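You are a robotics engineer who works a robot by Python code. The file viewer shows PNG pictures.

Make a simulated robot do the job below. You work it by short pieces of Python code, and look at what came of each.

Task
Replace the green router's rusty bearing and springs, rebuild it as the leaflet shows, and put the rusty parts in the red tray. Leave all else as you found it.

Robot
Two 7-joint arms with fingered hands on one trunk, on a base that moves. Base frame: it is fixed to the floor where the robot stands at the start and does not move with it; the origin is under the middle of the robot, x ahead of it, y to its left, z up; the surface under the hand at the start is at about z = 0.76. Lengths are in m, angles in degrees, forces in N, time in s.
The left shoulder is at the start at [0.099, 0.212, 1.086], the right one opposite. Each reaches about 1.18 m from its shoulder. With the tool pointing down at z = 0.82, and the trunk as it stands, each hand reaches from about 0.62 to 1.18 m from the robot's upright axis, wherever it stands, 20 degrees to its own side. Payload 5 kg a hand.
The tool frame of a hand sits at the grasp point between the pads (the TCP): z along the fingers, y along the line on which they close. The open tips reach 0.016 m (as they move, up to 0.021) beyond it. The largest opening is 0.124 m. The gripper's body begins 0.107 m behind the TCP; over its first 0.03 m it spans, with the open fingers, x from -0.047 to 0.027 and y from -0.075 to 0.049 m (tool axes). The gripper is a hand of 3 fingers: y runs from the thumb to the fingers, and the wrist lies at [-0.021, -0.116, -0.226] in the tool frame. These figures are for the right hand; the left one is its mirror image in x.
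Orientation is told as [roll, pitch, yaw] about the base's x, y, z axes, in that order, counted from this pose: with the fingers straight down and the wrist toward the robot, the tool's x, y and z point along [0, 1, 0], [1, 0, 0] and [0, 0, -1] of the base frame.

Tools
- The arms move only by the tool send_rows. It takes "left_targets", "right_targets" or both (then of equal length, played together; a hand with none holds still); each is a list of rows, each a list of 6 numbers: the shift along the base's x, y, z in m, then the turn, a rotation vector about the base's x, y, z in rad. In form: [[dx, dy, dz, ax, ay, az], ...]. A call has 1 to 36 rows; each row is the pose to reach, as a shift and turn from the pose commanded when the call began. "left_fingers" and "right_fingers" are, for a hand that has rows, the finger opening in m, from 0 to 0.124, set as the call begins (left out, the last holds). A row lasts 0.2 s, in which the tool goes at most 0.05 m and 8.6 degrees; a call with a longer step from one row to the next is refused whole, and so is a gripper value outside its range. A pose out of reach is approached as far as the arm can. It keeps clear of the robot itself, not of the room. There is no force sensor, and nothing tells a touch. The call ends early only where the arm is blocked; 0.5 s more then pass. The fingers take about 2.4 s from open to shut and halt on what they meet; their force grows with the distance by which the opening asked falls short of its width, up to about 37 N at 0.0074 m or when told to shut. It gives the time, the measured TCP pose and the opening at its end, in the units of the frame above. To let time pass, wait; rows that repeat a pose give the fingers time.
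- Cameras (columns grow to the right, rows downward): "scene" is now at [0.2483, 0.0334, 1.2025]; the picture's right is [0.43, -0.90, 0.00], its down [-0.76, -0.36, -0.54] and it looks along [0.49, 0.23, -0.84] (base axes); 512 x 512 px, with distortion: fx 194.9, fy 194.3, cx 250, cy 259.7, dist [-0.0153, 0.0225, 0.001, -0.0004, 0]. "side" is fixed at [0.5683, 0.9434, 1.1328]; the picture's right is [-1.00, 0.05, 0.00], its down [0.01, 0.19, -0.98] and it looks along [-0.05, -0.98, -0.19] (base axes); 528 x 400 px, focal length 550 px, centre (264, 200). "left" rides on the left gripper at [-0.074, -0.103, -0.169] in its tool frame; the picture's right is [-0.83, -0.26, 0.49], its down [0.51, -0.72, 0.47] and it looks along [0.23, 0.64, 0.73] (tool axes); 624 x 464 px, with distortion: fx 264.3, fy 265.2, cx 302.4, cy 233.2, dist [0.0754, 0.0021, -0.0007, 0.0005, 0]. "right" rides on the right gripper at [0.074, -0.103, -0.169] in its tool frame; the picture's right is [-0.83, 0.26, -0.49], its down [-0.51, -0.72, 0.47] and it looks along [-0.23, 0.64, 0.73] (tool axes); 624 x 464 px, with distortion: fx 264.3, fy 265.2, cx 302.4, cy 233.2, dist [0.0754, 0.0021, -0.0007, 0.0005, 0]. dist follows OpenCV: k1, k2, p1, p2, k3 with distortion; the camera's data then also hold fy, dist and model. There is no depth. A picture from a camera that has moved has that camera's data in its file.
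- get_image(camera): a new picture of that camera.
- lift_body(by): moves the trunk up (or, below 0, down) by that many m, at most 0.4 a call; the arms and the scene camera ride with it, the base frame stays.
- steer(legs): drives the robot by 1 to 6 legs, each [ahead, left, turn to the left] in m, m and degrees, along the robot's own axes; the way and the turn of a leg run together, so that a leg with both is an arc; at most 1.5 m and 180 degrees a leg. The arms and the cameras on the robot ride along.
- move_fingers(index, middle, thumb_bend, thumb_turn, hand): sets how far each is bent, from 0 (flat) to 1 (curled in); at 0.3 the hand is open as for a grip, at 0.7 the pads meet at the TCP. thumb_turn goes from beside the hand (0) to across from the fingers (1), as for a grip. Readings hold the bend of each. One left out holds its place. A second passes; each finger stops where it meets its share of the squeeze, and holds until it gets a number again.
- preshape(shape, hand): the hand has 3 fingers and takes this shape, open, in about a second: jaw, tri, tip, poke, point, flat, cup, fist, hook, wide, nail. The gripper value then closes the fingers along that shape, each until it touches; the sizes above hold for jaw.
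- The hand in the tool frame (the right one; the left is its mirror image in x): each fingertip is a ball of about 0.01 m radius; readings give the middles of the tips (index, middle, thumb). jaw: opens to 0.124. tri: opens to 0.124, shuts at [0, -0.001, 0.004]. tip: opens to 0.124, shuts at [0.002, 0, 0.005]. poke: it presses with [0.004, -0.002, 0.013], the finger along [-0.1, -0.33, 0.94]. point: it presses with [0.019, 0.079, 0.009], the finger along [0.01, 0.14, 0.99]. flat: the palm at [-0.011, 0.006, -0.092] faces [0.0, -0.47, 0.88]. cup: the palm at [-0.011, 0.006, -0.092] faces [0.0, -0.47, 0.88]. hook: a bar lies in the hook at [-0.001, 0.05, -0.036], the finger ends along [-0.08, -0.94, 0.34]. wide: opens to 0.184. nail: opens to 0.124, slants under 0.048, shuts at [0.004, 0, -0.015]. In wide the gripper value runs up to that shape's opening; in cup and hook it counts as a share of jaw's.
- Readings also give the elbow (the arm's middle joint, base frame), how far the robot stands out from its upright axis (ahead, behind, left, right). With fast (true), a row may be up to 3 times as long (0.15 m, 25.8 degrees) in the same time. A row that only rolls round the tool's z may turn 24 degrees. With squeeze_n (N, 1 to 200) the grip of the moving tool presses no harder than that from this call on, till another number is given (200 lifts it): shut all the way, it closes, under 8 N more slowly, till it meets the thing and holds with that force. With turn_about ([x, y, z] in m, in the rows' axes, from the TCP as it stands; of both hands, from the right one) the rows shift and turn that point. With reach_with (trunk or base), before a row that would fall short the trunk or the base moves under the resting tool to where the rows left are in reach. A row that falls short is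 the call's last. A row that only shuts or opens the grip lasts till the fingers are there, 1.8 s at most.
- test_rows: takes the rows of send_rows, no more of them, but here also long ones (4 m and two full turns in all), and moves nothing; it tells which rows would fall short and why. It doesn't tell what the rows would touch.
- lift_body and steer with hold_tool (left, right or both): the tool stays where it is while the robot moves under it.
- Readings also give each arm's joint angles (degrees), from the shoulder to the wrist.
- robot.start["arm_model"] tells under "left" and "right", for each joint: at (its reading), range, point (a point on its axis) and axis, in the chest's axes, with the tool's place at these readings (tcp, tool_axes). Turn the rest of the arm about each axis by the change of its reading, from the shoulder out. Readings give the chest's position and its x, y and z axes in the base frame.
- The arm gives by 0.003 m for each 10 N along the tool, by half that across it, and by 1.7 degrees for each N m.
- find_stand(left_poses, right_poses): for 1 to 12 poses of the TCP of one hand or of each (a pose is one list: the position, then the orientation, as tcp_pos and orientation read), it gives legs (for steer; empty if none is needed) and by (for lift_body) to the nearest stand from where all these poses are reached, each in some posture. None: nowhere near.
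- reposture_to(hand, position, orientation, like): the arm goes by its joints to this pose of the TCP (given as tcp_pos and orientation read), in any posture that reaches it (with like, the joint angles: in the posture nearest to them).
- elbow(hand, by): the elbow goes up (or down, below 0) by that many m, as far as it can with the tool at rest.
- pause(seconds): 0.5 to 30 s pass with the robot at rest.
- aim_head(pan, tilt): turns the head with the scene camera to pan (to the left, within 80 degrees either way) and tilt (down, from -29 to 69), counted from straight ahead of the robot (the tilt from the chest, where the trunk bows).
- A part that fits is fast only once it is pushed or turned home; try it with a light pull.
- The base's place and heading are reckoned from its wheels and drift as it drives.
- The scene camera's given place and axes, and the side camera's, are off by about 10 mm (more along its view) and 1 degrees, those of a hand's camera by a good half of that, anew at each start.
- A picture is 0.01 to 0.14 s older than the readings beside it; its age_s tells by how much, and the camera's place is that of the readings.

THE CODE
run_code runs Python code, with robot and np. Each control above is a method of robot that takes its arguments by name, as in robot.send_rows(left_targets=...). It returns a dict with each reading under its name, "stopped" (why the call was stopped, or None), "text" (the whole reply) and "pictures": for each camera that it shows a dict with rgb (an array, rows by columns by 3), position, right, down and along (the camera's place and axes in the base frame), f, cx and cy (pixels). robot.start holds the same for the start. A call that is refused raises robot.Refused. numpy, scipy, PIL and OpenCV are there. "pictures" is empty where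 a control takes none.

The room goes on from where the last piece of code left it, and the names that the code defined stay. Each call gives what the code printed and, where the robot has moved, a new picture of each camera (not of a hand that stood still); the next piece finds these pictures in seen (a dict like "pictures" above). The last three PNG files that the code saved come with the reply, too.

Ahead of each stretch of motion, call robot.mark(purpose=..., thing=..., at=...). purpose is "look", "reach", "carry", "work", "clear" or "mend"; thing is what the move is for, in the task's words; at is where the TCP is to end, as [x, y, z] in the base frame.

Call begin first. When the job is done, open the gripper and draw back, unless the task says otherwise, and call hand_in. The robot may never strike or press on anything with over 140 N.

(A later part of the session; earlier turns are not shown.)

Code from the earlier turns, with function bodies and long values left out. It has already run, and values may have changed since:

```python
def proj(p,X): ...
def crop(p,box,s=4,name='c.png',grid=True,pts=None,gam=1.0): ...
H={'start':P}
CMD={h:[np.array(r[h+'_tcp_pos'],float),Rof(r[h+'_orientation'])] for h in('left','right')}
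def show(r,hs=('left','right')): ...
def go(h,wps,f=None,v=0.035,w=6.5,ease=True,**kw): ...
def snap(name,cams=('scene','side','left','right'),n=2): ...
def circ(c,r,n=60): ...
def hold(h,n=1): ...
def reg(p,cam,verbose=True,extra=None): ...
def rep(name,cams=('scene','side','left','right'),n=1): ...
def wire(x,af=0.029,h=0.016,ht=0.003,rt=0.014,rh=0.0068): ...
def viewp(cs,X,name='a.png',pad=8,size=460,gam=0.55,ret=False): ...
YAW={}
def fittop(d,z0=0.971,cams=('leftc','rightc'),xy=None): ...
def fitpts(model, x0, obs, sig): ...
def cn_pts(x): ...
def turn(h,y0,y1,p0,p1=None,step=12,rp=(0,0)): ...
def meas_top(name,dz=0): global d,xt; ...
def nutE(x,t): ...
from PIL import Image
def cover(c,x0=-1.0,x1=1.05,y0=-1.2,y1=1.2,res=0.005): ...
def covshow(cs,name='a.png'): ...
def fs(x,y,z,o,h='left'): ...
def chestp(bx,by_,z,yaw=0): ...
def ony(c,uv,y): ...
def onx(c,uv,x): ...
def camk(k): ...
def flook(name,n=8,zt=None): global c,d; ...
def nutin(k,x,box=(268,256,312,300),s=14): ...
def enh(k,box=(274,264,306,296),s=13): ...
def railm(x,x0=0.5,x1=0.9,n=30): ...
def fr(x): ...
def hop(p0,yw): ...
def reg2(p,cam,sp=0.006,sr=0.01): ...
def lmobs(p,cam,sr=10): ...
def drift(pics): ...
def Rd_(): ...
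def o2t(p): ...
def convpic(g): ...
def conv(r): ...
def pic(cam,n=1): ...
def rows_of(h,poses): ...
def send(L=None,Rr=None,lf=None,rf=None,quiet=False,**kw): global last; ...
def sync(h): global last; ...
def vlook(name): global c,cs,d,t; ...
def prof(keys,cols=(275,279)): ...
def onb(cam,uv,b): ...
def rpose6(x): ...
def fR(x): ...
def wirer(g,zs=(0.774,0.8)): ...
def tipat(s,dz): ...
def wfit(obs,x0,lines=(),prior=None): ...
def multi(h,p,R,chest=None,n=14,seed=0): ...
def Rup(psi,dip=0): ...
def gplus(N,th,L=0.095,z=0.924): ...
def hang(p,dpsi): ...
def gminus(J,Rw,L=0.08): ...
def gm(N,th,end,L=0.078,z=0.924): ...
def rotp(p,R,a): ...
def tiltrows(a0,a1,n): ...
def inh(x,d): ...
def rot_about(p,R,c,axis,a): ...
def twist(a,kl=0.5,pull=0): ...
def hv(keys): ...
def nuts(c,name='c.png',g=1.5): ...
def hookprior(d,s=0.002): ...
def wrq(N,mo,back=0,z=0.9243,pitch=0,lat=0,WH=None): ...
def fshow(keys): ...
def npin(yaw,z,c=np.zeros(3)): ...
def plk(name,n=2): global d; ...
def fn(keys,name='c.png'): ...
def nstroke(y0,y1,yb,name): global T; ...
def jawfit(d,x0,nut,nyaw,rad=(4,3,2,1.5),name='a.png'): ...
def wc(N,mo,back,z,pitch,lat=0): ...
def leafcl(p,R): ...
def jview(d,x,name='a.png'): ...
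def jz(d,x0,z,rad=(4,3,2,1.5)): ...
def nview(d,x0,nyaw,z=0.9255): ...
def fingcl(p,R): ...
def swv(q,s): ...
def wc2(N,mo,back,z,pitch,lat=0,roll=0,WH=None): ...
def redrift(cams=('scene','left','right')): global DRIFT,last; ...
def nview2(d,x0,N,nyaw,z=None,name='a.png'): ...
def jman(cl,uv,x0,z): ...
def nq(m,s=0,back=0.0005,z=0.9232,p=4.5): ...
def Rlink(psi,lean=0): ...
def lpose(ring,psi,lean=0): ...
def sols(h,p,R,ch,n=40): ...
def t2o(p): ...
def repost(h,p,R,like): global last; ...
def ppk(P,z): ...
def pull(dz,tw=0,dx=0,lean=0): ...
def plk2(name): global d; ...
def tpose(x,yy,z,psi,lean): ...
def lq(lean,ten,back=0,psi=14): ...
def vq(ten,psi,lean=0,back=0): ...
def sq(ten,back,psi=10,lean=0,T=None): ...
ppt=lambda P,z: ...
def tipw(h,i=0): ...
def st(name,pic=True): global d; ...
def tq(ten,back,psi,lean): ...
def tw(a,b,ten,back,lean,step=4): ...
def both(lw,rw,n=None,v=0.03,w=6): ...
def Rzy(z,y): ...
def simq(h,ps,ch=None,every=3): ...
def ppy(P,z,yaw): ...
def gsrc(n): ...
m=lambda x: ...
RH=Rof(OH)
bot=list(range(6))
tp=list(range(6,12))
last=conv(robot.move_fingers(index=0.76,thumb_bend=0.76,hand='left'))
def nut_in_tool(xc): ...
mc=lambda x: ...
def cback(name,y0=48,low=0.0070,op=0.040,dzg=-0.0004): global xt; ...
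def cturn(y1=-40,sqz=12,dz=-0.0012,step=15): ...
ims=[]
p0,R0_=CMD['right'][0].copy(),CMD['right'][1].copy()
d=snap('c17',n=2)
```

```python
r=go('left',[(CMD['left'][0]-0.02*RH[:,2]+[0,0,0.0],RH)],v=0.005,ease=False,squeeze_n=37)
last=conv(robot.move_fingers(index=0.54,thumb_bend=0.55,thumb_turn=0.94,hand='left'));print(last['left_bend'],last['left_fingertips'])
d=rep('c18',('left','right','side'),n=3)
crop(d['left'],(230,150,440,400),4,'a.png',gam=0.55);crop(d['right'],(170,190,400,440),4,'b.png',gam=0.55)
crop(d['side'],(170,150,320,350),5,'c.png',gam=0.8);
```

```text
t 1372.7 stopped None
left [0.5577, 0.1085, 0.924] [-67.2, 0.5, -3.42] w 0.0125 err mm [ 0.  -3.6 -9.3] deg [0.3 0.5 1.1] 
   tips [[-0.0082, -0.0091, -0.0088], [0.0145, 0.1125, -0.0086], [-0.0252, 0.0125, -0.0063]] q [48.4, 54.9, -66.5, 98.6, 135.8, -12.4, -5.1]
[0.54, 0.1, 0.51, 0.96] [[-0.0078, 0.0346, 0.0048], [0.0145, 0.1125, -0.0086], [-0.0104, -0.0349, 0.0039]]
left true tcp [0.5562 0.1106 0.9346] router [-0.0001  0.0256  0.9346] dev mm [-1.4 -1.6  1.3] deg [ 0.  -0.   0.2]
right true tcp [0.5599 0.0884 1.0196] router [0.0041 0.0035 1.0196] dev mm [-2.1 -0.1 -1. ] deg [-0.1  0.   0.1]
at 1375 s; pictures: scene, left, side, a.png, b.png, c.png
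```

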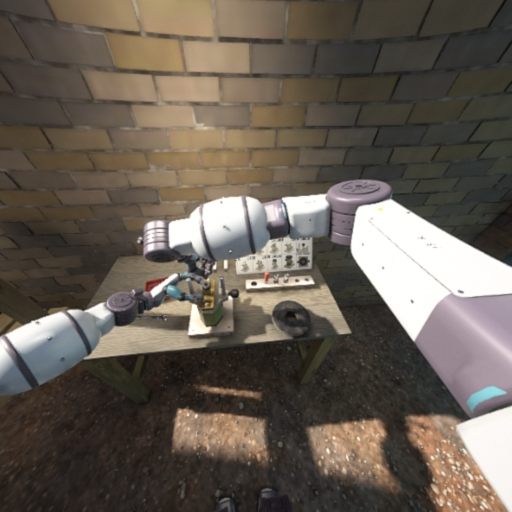

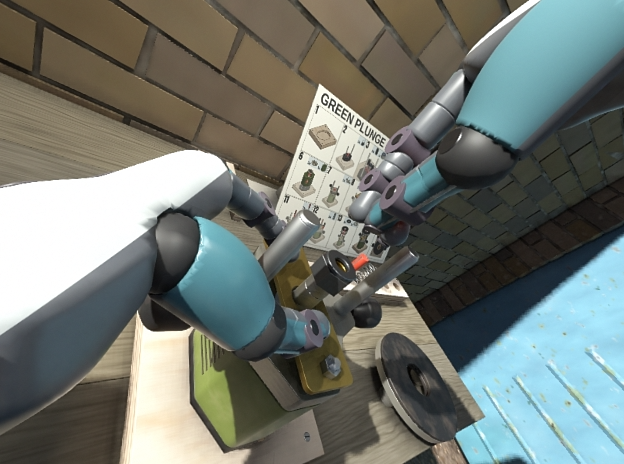

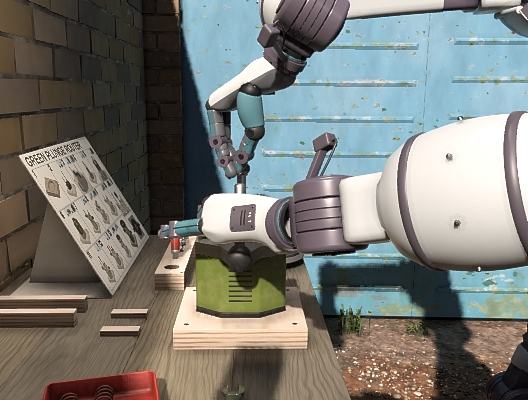

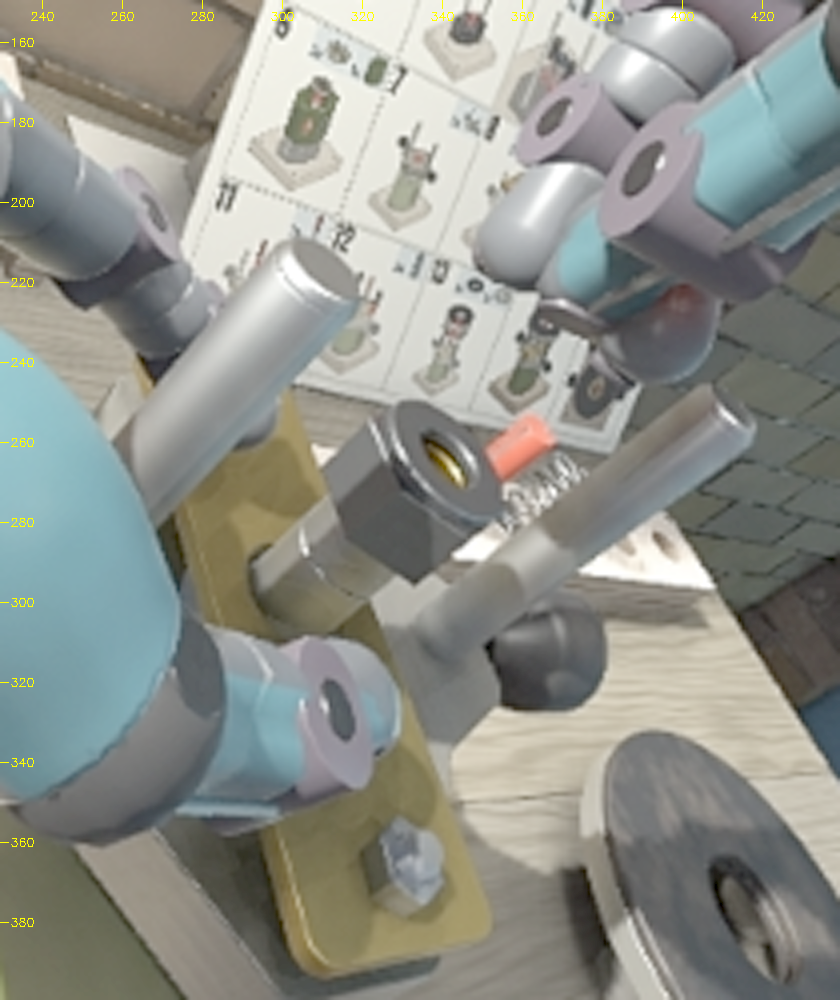

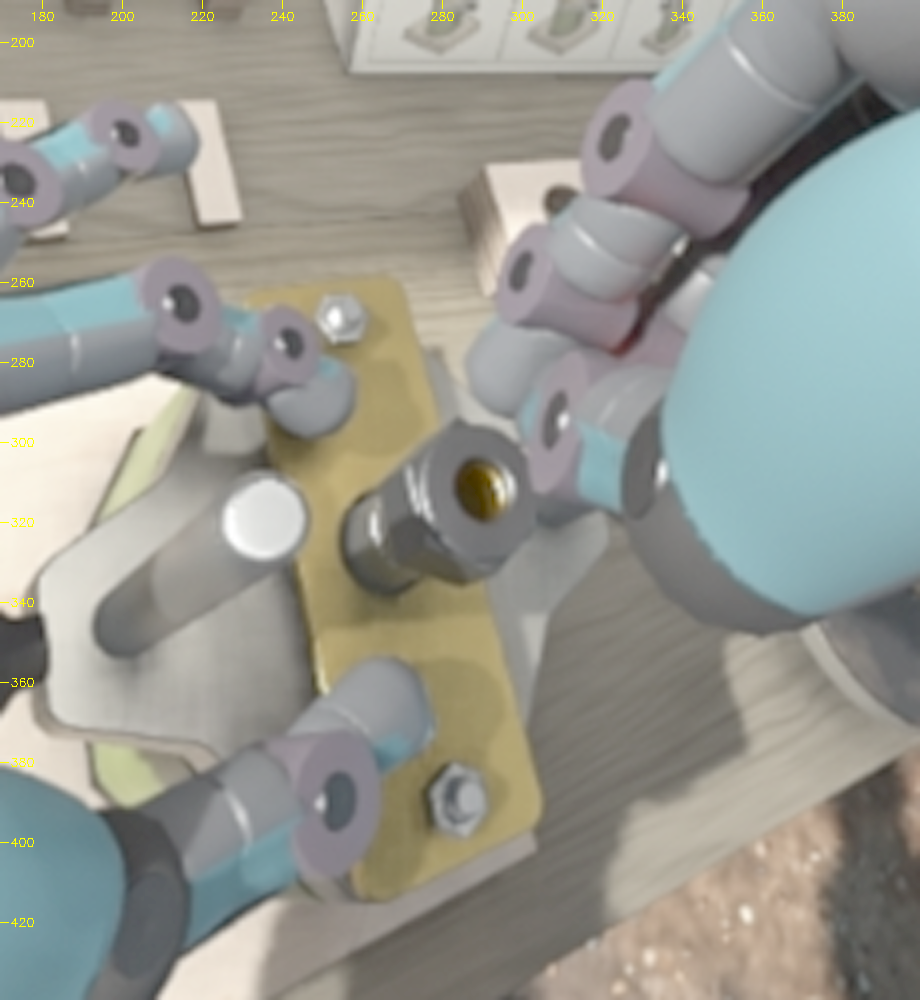

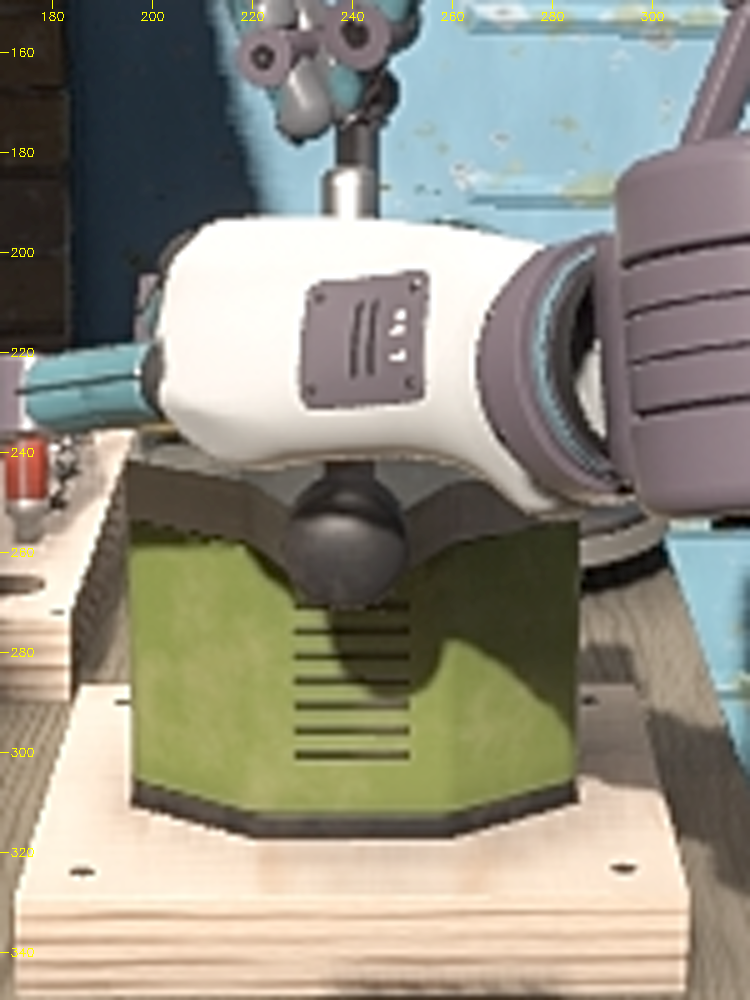

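```python
xt=fittop(d,0.9715,xy=[0.556,0.085]);print('now',xt)
rows=[viewp([d['leftc'],d['rightc']],np.vstack([circ(xt,0.0068,24),circ(xt,0.014,36),circ(np.r_[xt[:2],xt[2]-0.034],0.0105,30)]),size=660,ret=True)]
for k in('h0','h2','h3','h4','h5','h6','h7','k3','k4','k5','k6','k7'):
    if k in H:
        e=H[k]
        for h in('left','right'):
            if h+'c' not in e: e[h+'c']=reg(e[h],h,False)
        x_=fittop(e,0.9715,xy=[0.556,0.085]);x_=fittop(e,x_[2],xy=x_[:2]);print(k,x_)
        if k=='h3': rows.append(viewp([e['leftc'],e['rightc']],np.vstack([circ(x_,0.0068,24),circ(x_,0.014,36),circ(np.r_[x_[:2],x_[2]-0.034],0.0105,30)]),size=660,ret=True))
Image.fromarray(np.vstack(rows)).save('a.png')
```

```text
now [0.5541 0.0842 0.9727]
h0 [0.555  0.0861 0.973 ]
h2 [0.555  0.0866 0.9735]
h3 [0.5548 0.0858 0.9722]
h4 [0.559  0.0834 0.9716]
h5 [0.5584 0.0865 0.972 ]
h6 [0.5584 0.0872 0.9725]
h7 [0.5587 0.0859 0.9732]
k3 [0.5592 0.0843 0.9695]
k4 [0.5591 0.0841 0.974 ]
k5 [0.5555 0.0841 0.9696]
k6 [0.56   0.0841 0.9741]
k7 [0.5537 0.0882 0.9735]
at 1375 s; pictures: a.png
```

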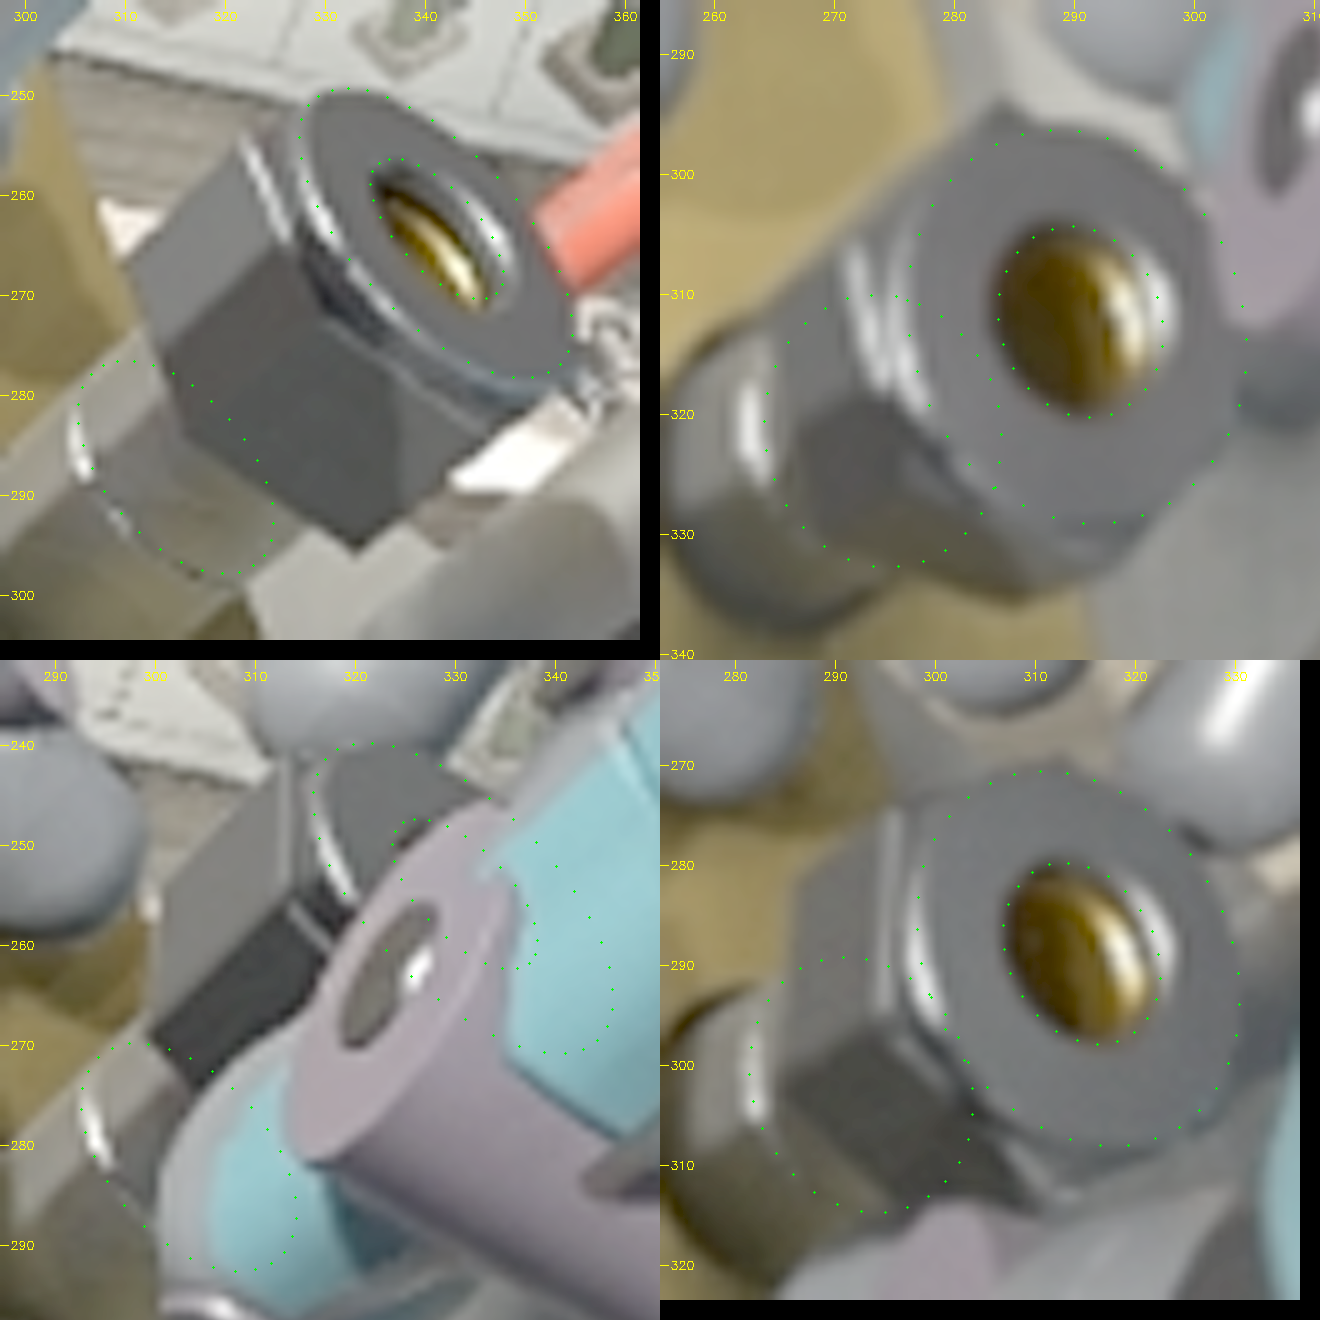

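```python
cl,cr=d['leftc'],d['rightc']
obs=[(cl,(310.3,268),bot),(cl,(316,284),bot),(cl,(333,295.5),bot),(cl,(327,265.5),tp),(cl,(346,284),tp),(cr,(285,335.5),bot),(cr,(274.3,318),tp),(cr,(284,294),tp),(cl,proj(cl,xt)[0],[12]),(cr,proj(cr,xt)[0],[12])]
res=sorted([fitpts(cn_pts,np.r_[xt-[0,0,0.019],0,0,y_],obs,np.array([.003]*3+[.03,.03,30])) for y_ in(0,15,30,45)],key=lambda t:t[1])
xc=res[0][0];print(xc[:3],np.degrees(xc[3:5]),xc[5],res[0][2].round(1))
viewp([cl,cr],wire(xc),size=660)
p,R=d['leftt'];print(p+np.array(last['left_fingertips'])@R.T)
```

```text
[0.5537 0.0825 0.9521] [-1.7451  4.3799] 50.268759502802496 [-0.1 -0.6 -0.4 -0.6  0.  -0.3  0.4  4.7 -0.6 -1.5  0.4  1.2  1.5  5.9  1.5  0.2 -1.   0.4 -0.2 -1. ]
[[0.5902 0.1005 0.9399]
 [0.6694 0.1155 0.9245]
 [0.5209 0.1056 0.9427]]
at 1375 s; pictures: a.png
```

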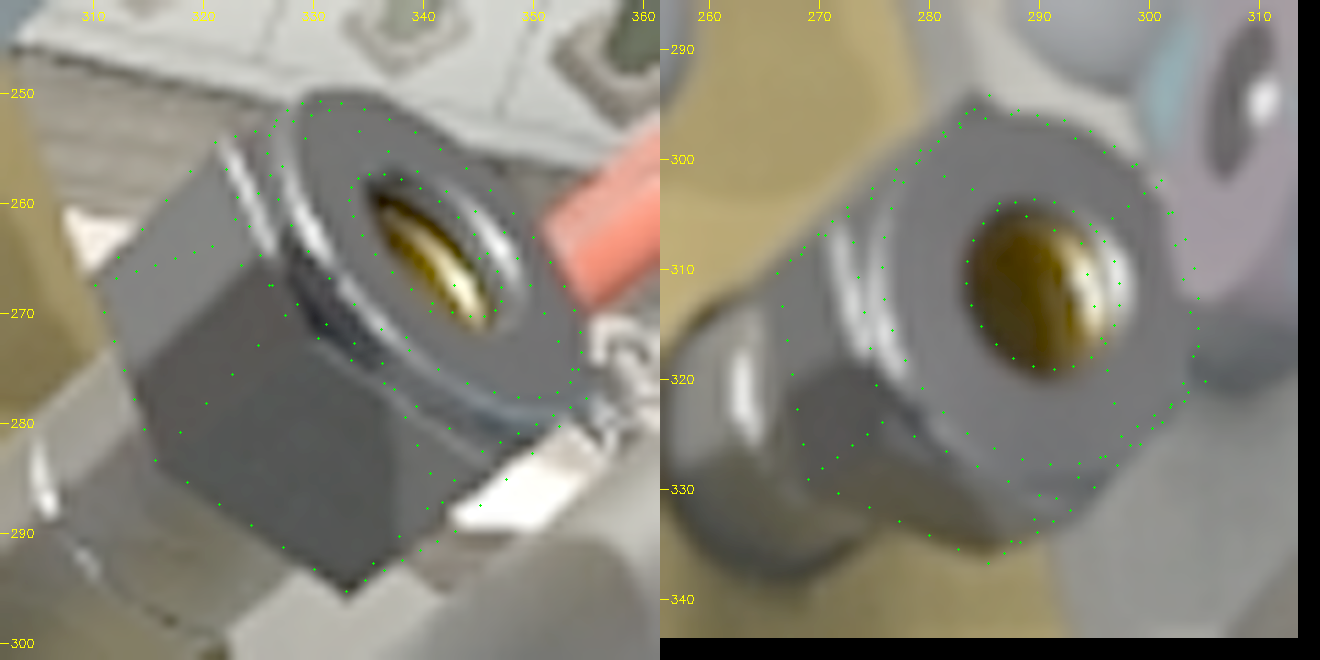

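```python
robot.mark(purpose='work',thing='collet nut (last firm turn)',at=[0.5555,0.085,0.9655])
pl=CMD['left'][0]+[-0.0008,-0.0222,-0.0085]
pc=np.r_[xt[:2]+[0.0012,0.0010],0.9658]
L,Rr=both([(pl,RH,0.006)],[(pc+[0,0,0.03],[0,0,5]),(pc+[0,0,0.018],[0,0,20]),(pc,[0,0,20],0.008)],v=0.02,w=7)
r=send(L,Rr,rf=0.042,squeeze_n=37);YAW['right']=20
last=conv(robot.move_fingers(index=0.76,thumb_bend=0.76,hand='left'));print(last['left_bend'],last['left_fingertips'])
d=rep('c19',('left','right'),n=3)
p,R=d['leftt'];print(p+np.array(last['left_fingertips'])@R.T)
xt=fittop(d,0.9725,xy=xt[:2]);print(xt)
Image.fromarray(np.hstack([crop(d['left'],(260,210,370,330),7,None,gam=0.55),crop(d['right'],(240,240,350,360),7,None,gam=0.55)])).save('a.png')
```

```text
t 1378.3 stopped None
left [0.557, 0.0899, 0.9248] [-67.7, -0.1, -4.42] w 0.0548 err mm [ 0.1 -0.   0. ] deg [-0.2 -0.1  0.1] 
   tips [[-0.0078, 0.0346, 0.0048], [0.0145, 0.1125, -0.0086], [-0.0104, -0.0349, 0.0039]] q [48.5, 53.0, -66.5, 97.9, 135.0, -12.4, -5.0]
right [0.555, 0.0836, 0.9671] [0.0, -0.1, 20.18] w 0.0408 err mm [-0.3 -1.6  1.3] deg [ 0.  -0.1  0.2] 
   tips [[0.0122, 0.0293, 0.0054], [-0.0129, 0.0296, 0.0046], [0.0002, -0.0317, 0.0025]] q [98.3, 26.0, -109.0, 107.9, 42.9, -59.9, 80.4]
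[0.64, 0.1, 0.7, 0.97] [[-0.0098, 0.0215, 0.0032], [0.0145, 0.1125, -0.0086], [-0.0106, -0.0145, 0.0045]]
left true tcp [0.5537 0.0879 0.9241] router [-0.0021  0.0029  0.9241] dev mm [-3.2 -2.  -0.7] deg [ 0.  -0.1 -0. ]
right true tcp [0.5551 0.0853 0.9681] router [-0.0006  0.0003  0.9681] dev mm [-0.2  0.1  2.3] deg [-0.  -0.1  0.1]
[[0.5746 0.0795 0.932 ]
 [0.6669 0.0924 0.9142]
 [0.5386 0.0809 0.9322]]
[0.5557 0.0837 0.9732]
at 1380 s; pictures: scene, right, left, side, a.png
```

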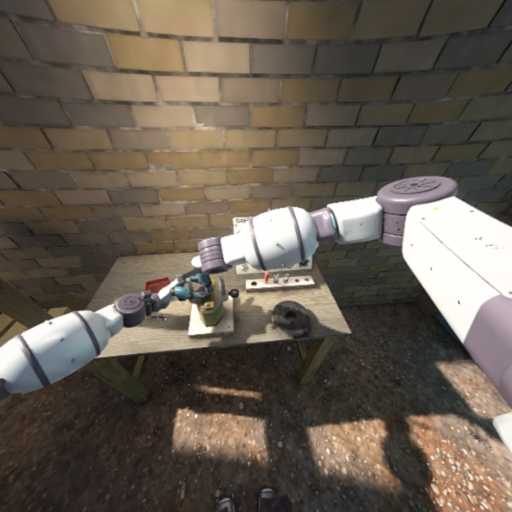

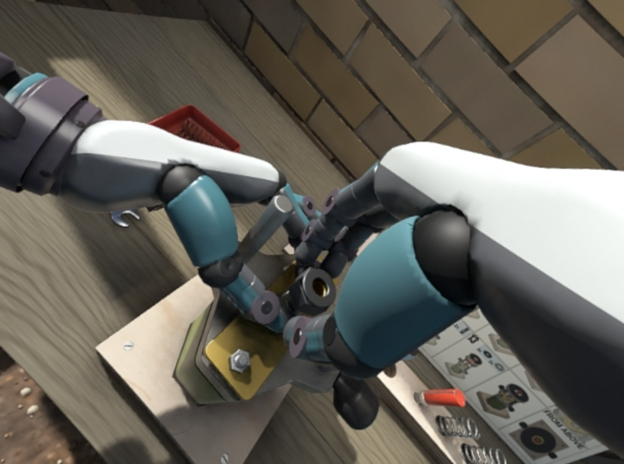

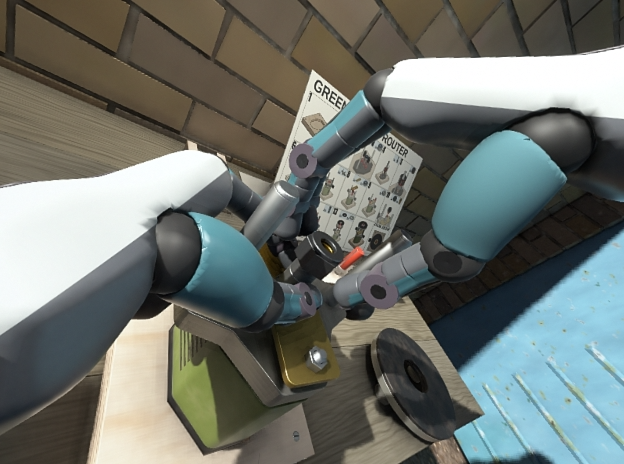

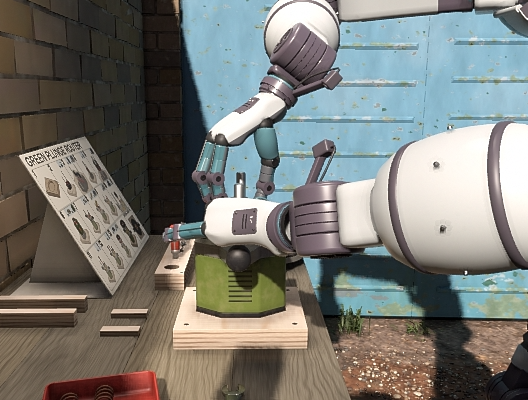

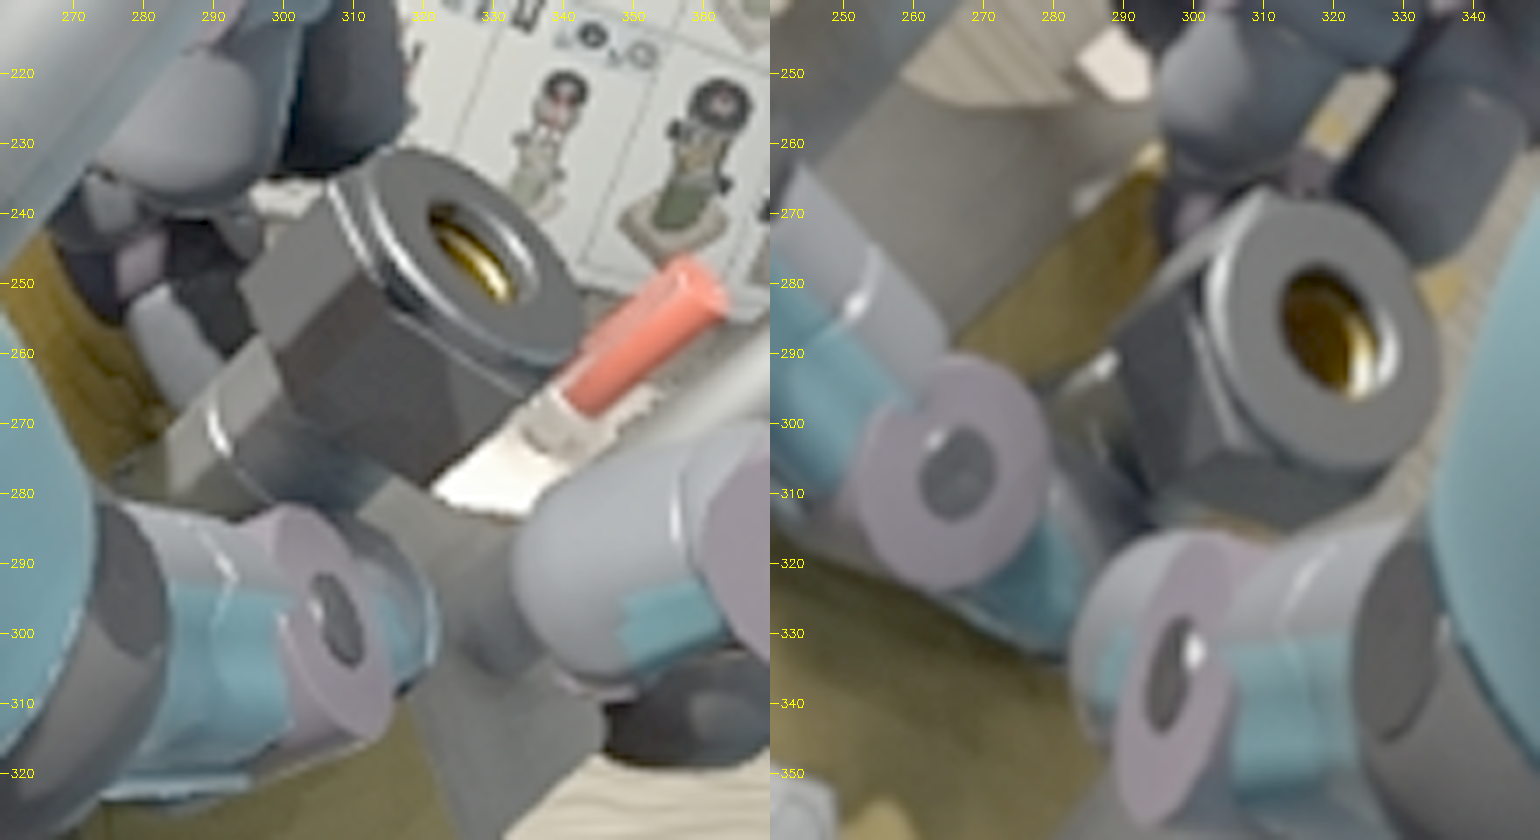

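```python
ims=[]
def lk(name):
    global d
    d=snap(name,('left','right'),2)
    print(name,'yaw err',round(last['right_orientation'][2]-YAW['right'],2),'err',((np.array(last['right_tcp_pos'])-CMD['right'][0])*1e3).round(1),last['right_fingertips'],'L',last['left_fingertips'][0],last['left_fingertips'][2],last['left_orientation'])
    ims.append(np.vstack([crop(d['left'],(265,215,365,315),5,None,gam=0.55),crop(d['right'],(250,245,350,345),5,None,gam=0.55)]))
p=CMD['right'][0]+[0.0003,-0.0003,-0.001]
send(Rr=[(p,CMD['right'][1])],rf=0.0,squeeze_n=28,quiet=True);send(Rr=hold('right',1),quiet=True);lk('c20')
send(Rr=turn('right',20,6,p,p,step=5),quiet=True);YAW['right']=6;lk('c21')
if abs(last['left_fingertips'][0][1]-0.0215)<0.003:
    send(Rr=turn('right',6,-8,p,p,step=5),quiet=True);YAW['right']=-8;lk('c22')
Image.fromarray(np.hstack(ims)).save('a.png')
```

```text
c20 yaw err 0.18 err [0.1 1.4 1.8] [[0.0116, 0.0213, 0.0052], [-0.0136, 0.0219, 0.0039], [0.0004, -0.0205, 0.0026]] L [-0.0098, 0.0215, 0.0032] [-0.0123, -0.0148, 0.0036] [-67.4, -0.2, -4.62]
c21 yaw err 0.18 err [0.4 1.7 2. ] [[0.013, 0.0207, 0.0057], [-0.0136, 0.0219, 0.0039], [0.0004, -0.0205, 0.0026]] L [-0.0098, 0.0215, 0.0032] [-0.0123, -0.0148, 0.0036] [-67.4, -0.2, -4.62]
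c22 yaw err 0.28 err [0.4 1.7 1.9] [[0.013, 0.0207, 0.0057], [-0.0136, 0.0219, 0.0039], [-0.0013, -0.0207, 0.003]] L [-0.0098, 0.0215, 0.0032] [-0.0123, -0.0148, 0.0036] [-67.5, -0.2, -4.62]
at 1383 s; pictures: scene, right, side, a.png
```

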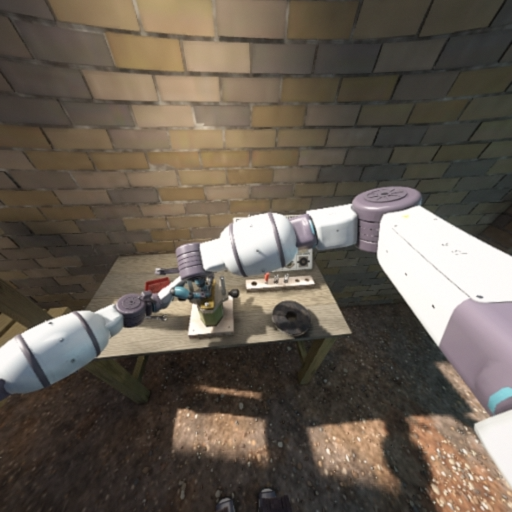

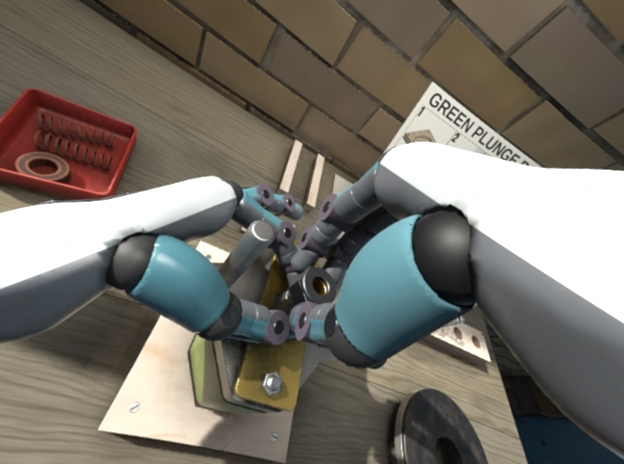

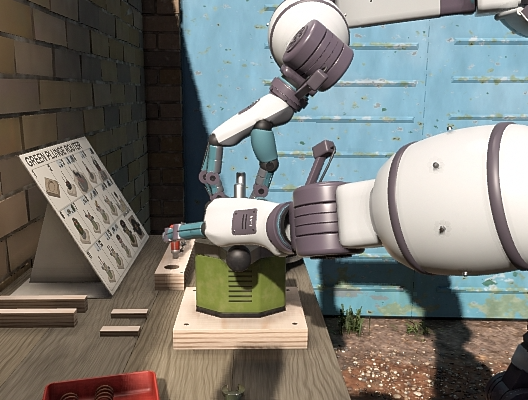

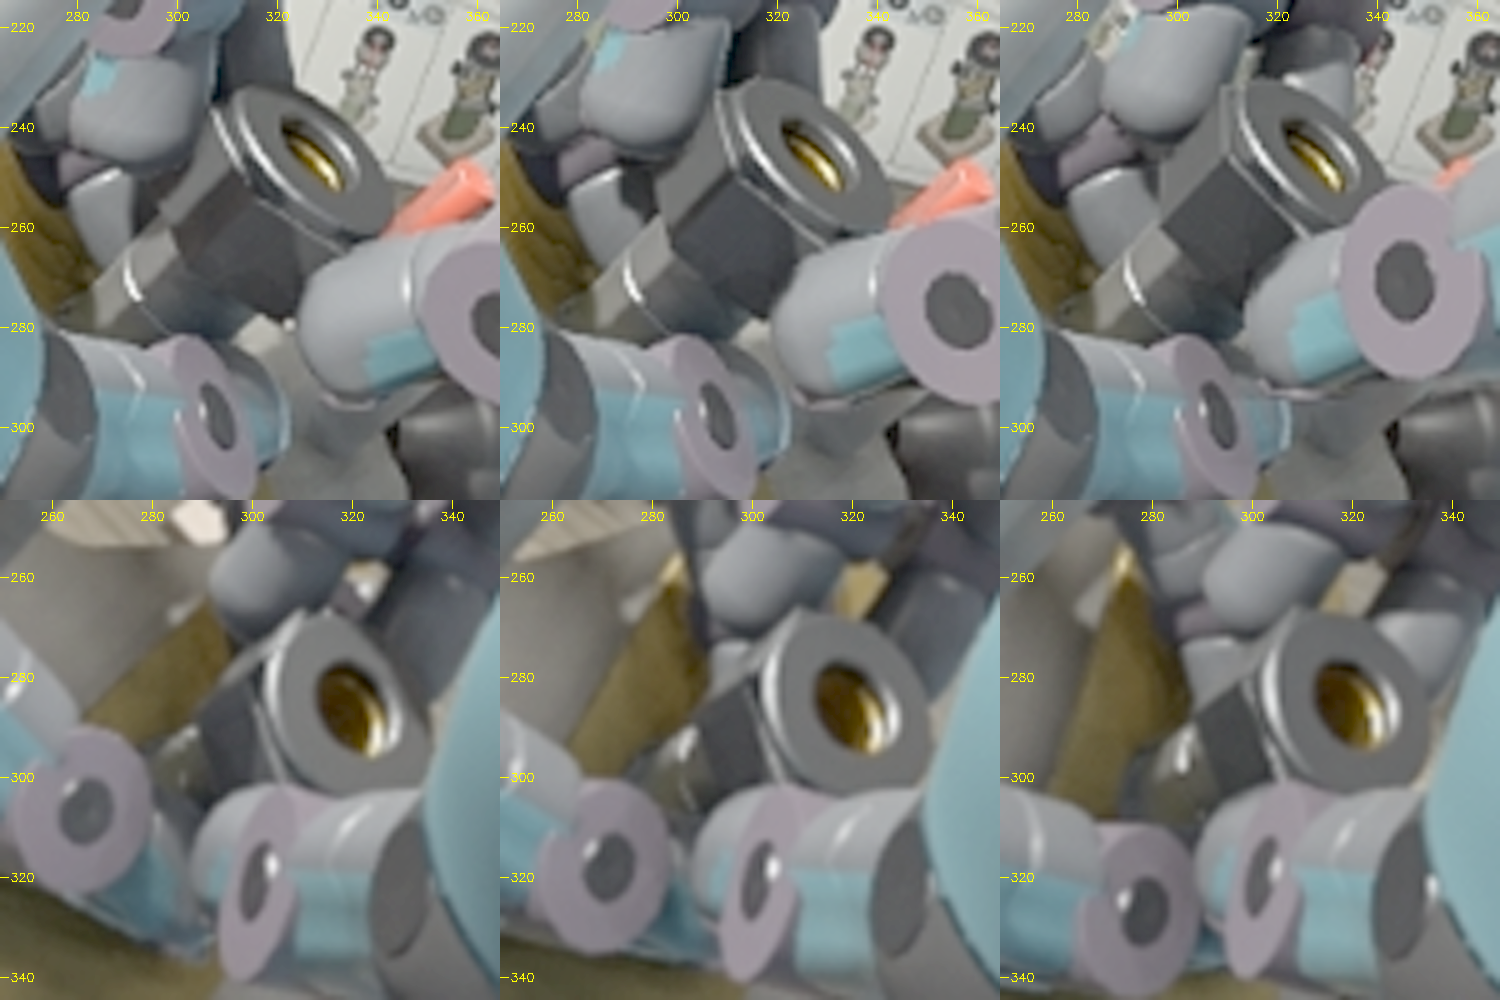

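```python
ims=[]
Lref=np.array([last['left_fingertips'][0],last['left_fingertips'][2]]);Lo=np.array(last['left_orientation']);Lp_=np.array(last['left_tcp_pos'])
def stalled():
    dl=np.abs(np.array([last['left_fingertips'][0],last['left_fingertips'][2]])-Lref).max()
    dp=np.linalg.norm(np.array(last['left_tcp_pos'])-Lp_);ye=last['right_orientation'][2]-YAW['right']
    return dl>0.0018 or dp>0.0015 or ye>0.75
for y1 in(-23,-38):
    send(Rr=turn('right',YAW['right'],y1,p,p,step=5),quiet=True);YAW['right']=y1;lk('c%d'%(100-y1))
    if stalled(): print('stall');break
Image.fromarray(np.hstack(ims)).save('a.png')
```

```text
c123 yaw err -0.02 err [0.  1.  1.7] [[0.0139, 0.0212, 0.0045], [-0.0137, 0.0212, 0.0041], [-0.0013, -0.0207, 0.003]] L [-0.0098, 0.0215, 0.0032] [-0.0123, -0.0148, 0.0036] [-67.4, -0.2, -4.62]
c138 yaw err -0.12 err [0.6 1.5 1.4] [[0.0139, 0.0212, 0.0045], [-0.0137, 0.0212, 0.0041], [-0.0003, -0.0214, 0.0027]] L [-0.0098, 0.0215, 0.0032] [-0.0123, -0.0148, 0.0036] [-67.4, -0.2, -4.62]
at 1385 s; pictures: scene, right, side, a.png
```

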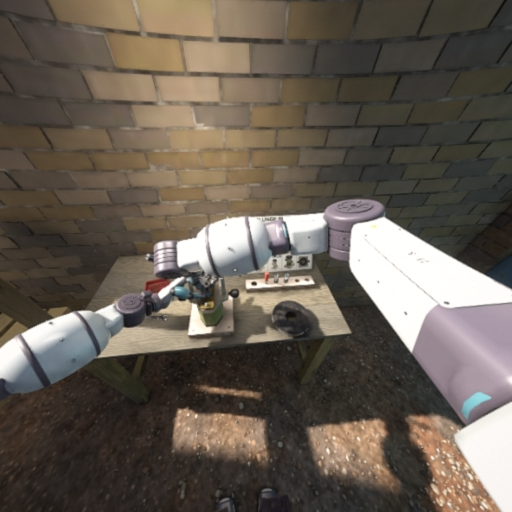

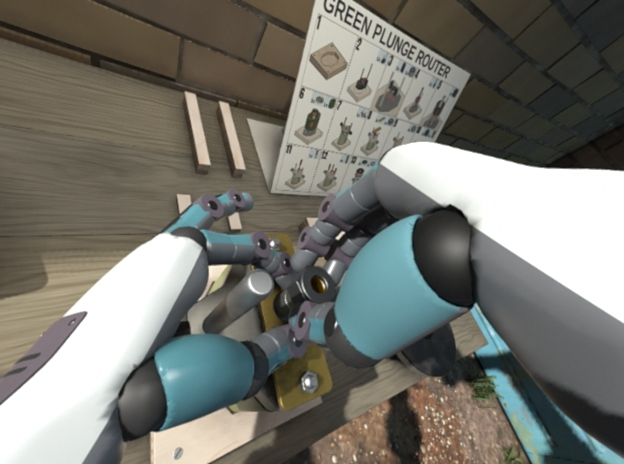

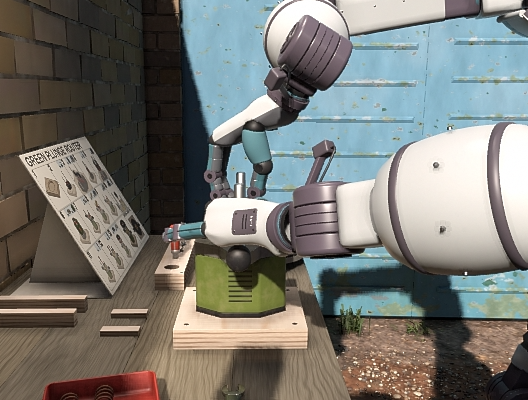

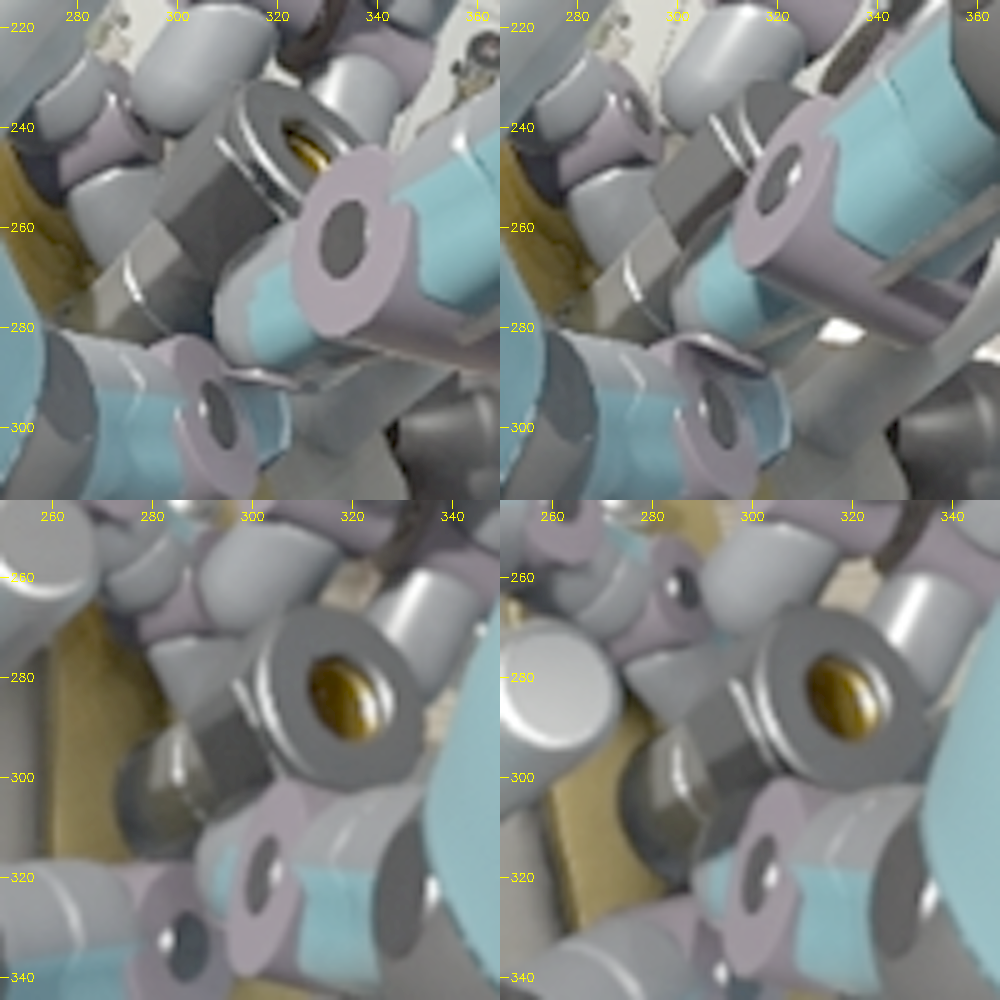

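```python
def seat_cycle(name):
    global xt,ims
    p0=CMD['right'][0].copy();R0_=CMD['right'][1];y0=YAW['right']+60
    send(Rr=[(p0+[0,0,1e-4],R0_),(p0,R0_)]+turn('right',YAW['right'],y0,p0,p0,step=20),rf=0.040,quiet=True);YAW['right']=y0
    meas_top(name,-0.0002)
    p=p0+[0,0,-0.0002]
    send(Rr=[(p,CMD['right'][1])],rf=0.0,squeeze_n=28,quiet=True)
    for k in range(3):
        y1=YAW['right']-20
        send(Rr=turn('right',YAW['right'],y1,p,p,step=7),quiet=True);YAW['right']=y1
        print('  ',y1,'yaw err',round(last['right_orientation'][2]-y1,2),last['right_fingertips'][2],'L',last['left_fingertips'][0],last['left_fingertips'][2],last['left_tcp_pos'])
        if stalled(): return True
    return False
ims=[]
for i in range(2):
    s_=seat_cycle('c%d'%(30+i));lk('c%db'%(30+i))
    if s_: print('stall');break
Image.fromarray(np.hstack(ims)).save('a.png')
```

```text
c30 top [ 0.0021 -0.0012  0.9728]
   2 yaw err -0.02 [-0.0005, -0.0206, 0.0034] L [-0.0098, 0.0215, 0.0032] [-0.0123, -0.0148, 0.0036] [0.555, 0.0888, 0.9229]
   -18 yaw err -0.12 [-0.0002, -0.0204, 0.0031] L [-0.0098, 0.0215, 0.0032] [-0.0123, -0.0148, 0.0036] [0.5549, 0.0881, 0.9228]
   -38 yaw err 0.08 [0.0009, -0.02, 0.003] L [-0.0098, 0.0215, 0.0032] [-0.0123, -0.0148, 0.0036] [0.5554, 0.0882, 0.9237]
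c30b yaw err 0.08 err [ 0.1  0.1 -0.5] [[0.0136, 0.0219, 0.0045], [-0.0125, 0.022, 0.0041], [0.0009, -0.02, 0.003]] L [-0.0098, 0.0215, 0.0032] [-0.0123, -0.0148, 0.0036] [-67.4, -0.2, -4.62]
c31 top [ 0.0025 -0.0011  0.9721]
   2 yaw err -0.02 [-0.0012, -0.0216, 0.0039] L [-0.0098, 0.0215, 0.0032] [-0.012, -0.0145, 0.0035] [0.5556, 0.0885, 0.9235]
   -18 yaw err 0.28 [0.0, -0.0208, 0.0025] L [-0.0098, 0.0215, 0.0032] [-0.0128, -0.0144, 0.0037] [0.5556, 0.0884, 0.9234]
   -38 yaw err -0.12 [-0.0028, -0.0216, 0.0038] L [-0.0098, 0.0215, 0.0032] [-0.0115, -0.0139, 0.0042] [0.5553, 0.0883, 0.9233]
c31b yaw err -0.12 err [0.3 0.2 0.3] [[0.0138, 0.0221, 0.0047], [-0.0124, 0.0212, 0.0053], [-0.0028, -0.0216, 0.0038]] L [-0.0098, 0.0215, 0.0032] [-0.0115, -0.0139, 0.0042] [-67.5, -0.2, -4.72]
at 1401 s; pictures: scene, side, a.png
```

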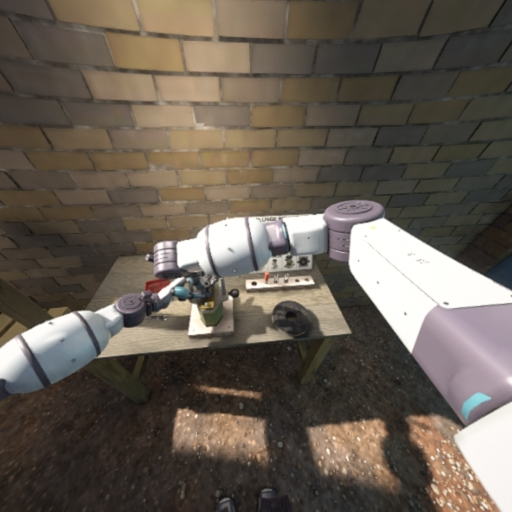

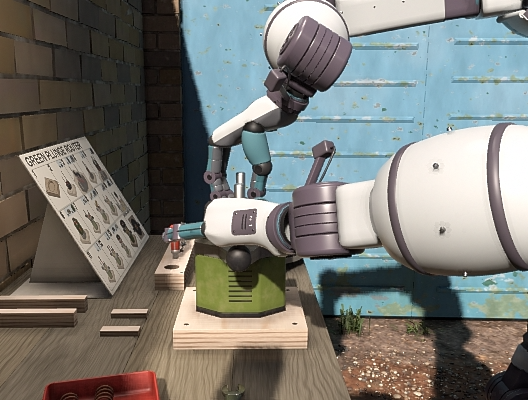

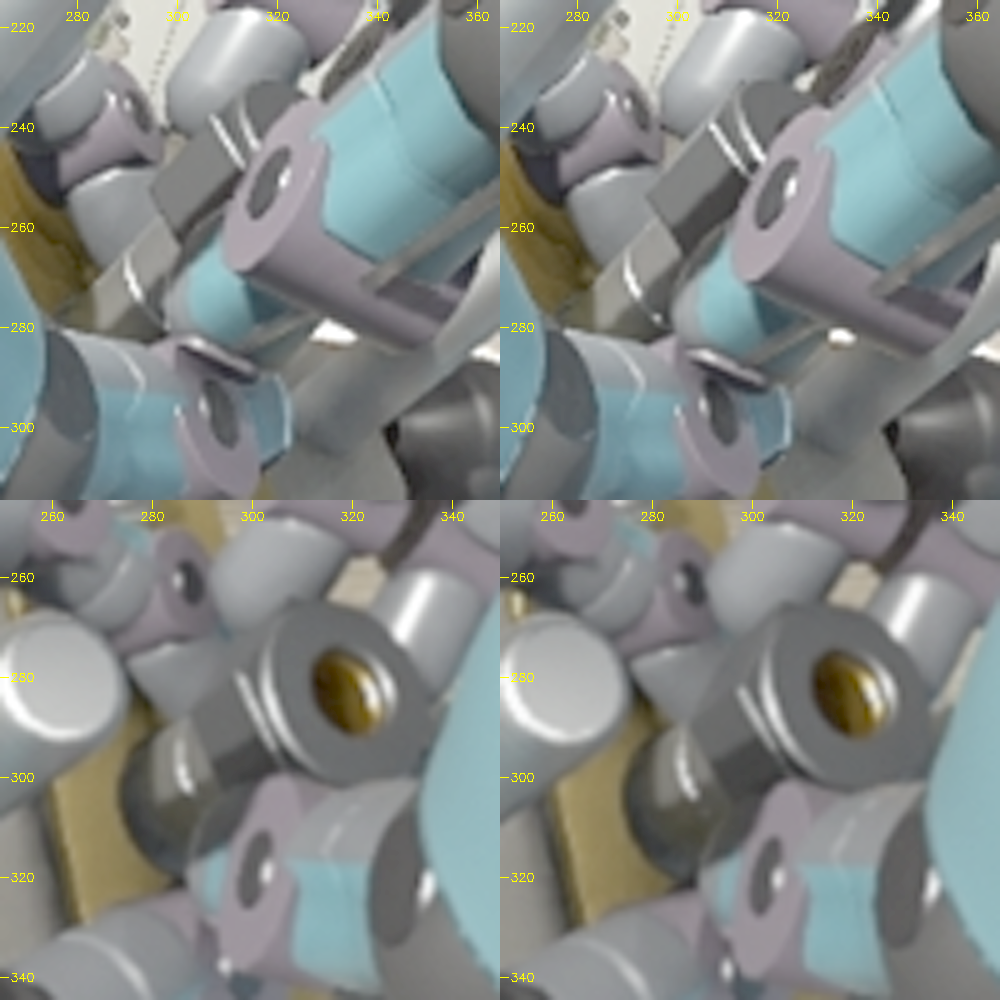

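```python
ims=[]
s_=seat_cycle('c32');lk('c32b');print(s_)
Image.fromarray(np.hstack(ims+[np.vstack([crop(H['c32']['left'],(265,215,365,315),5,None,gam=0.55),crop(H['c32']['right'],(250,245,350,345),5,None,gam=0.55)]),np.vstack([crop(H['c31']['left'],(265,215,365,315),5,None,gam=0.55),crop(H['c31']['right'],(250,245,350,345),5,None,gam=0.55)])])).save('a.png')
```

```text
c32 top [ 0.003  -0.0011  0.9721]
   2 yaw err 0.08 [-0.0001, -0.0153, 0.0021] L [-0.0098, 0.0215, 0.0032] [-0.013, -0.0136, 0.0043] [0.5538, 0.0862, 0.922]
c32b yaw err 0.08 err [0.4 2.2 2.5] [[0.0109, 0.0144, 0.0036], [-0.013, 0.0191, 0.0051], [-0.0001, -0.0153, 0.0021]] L [-0.0098, 0.0215, 0.0032] [-0.013, -0.0136, 0.0043] [-67.4, -0.2, -4.72]
True
at 1406 s; pictures: scene, right, side, a.png
```

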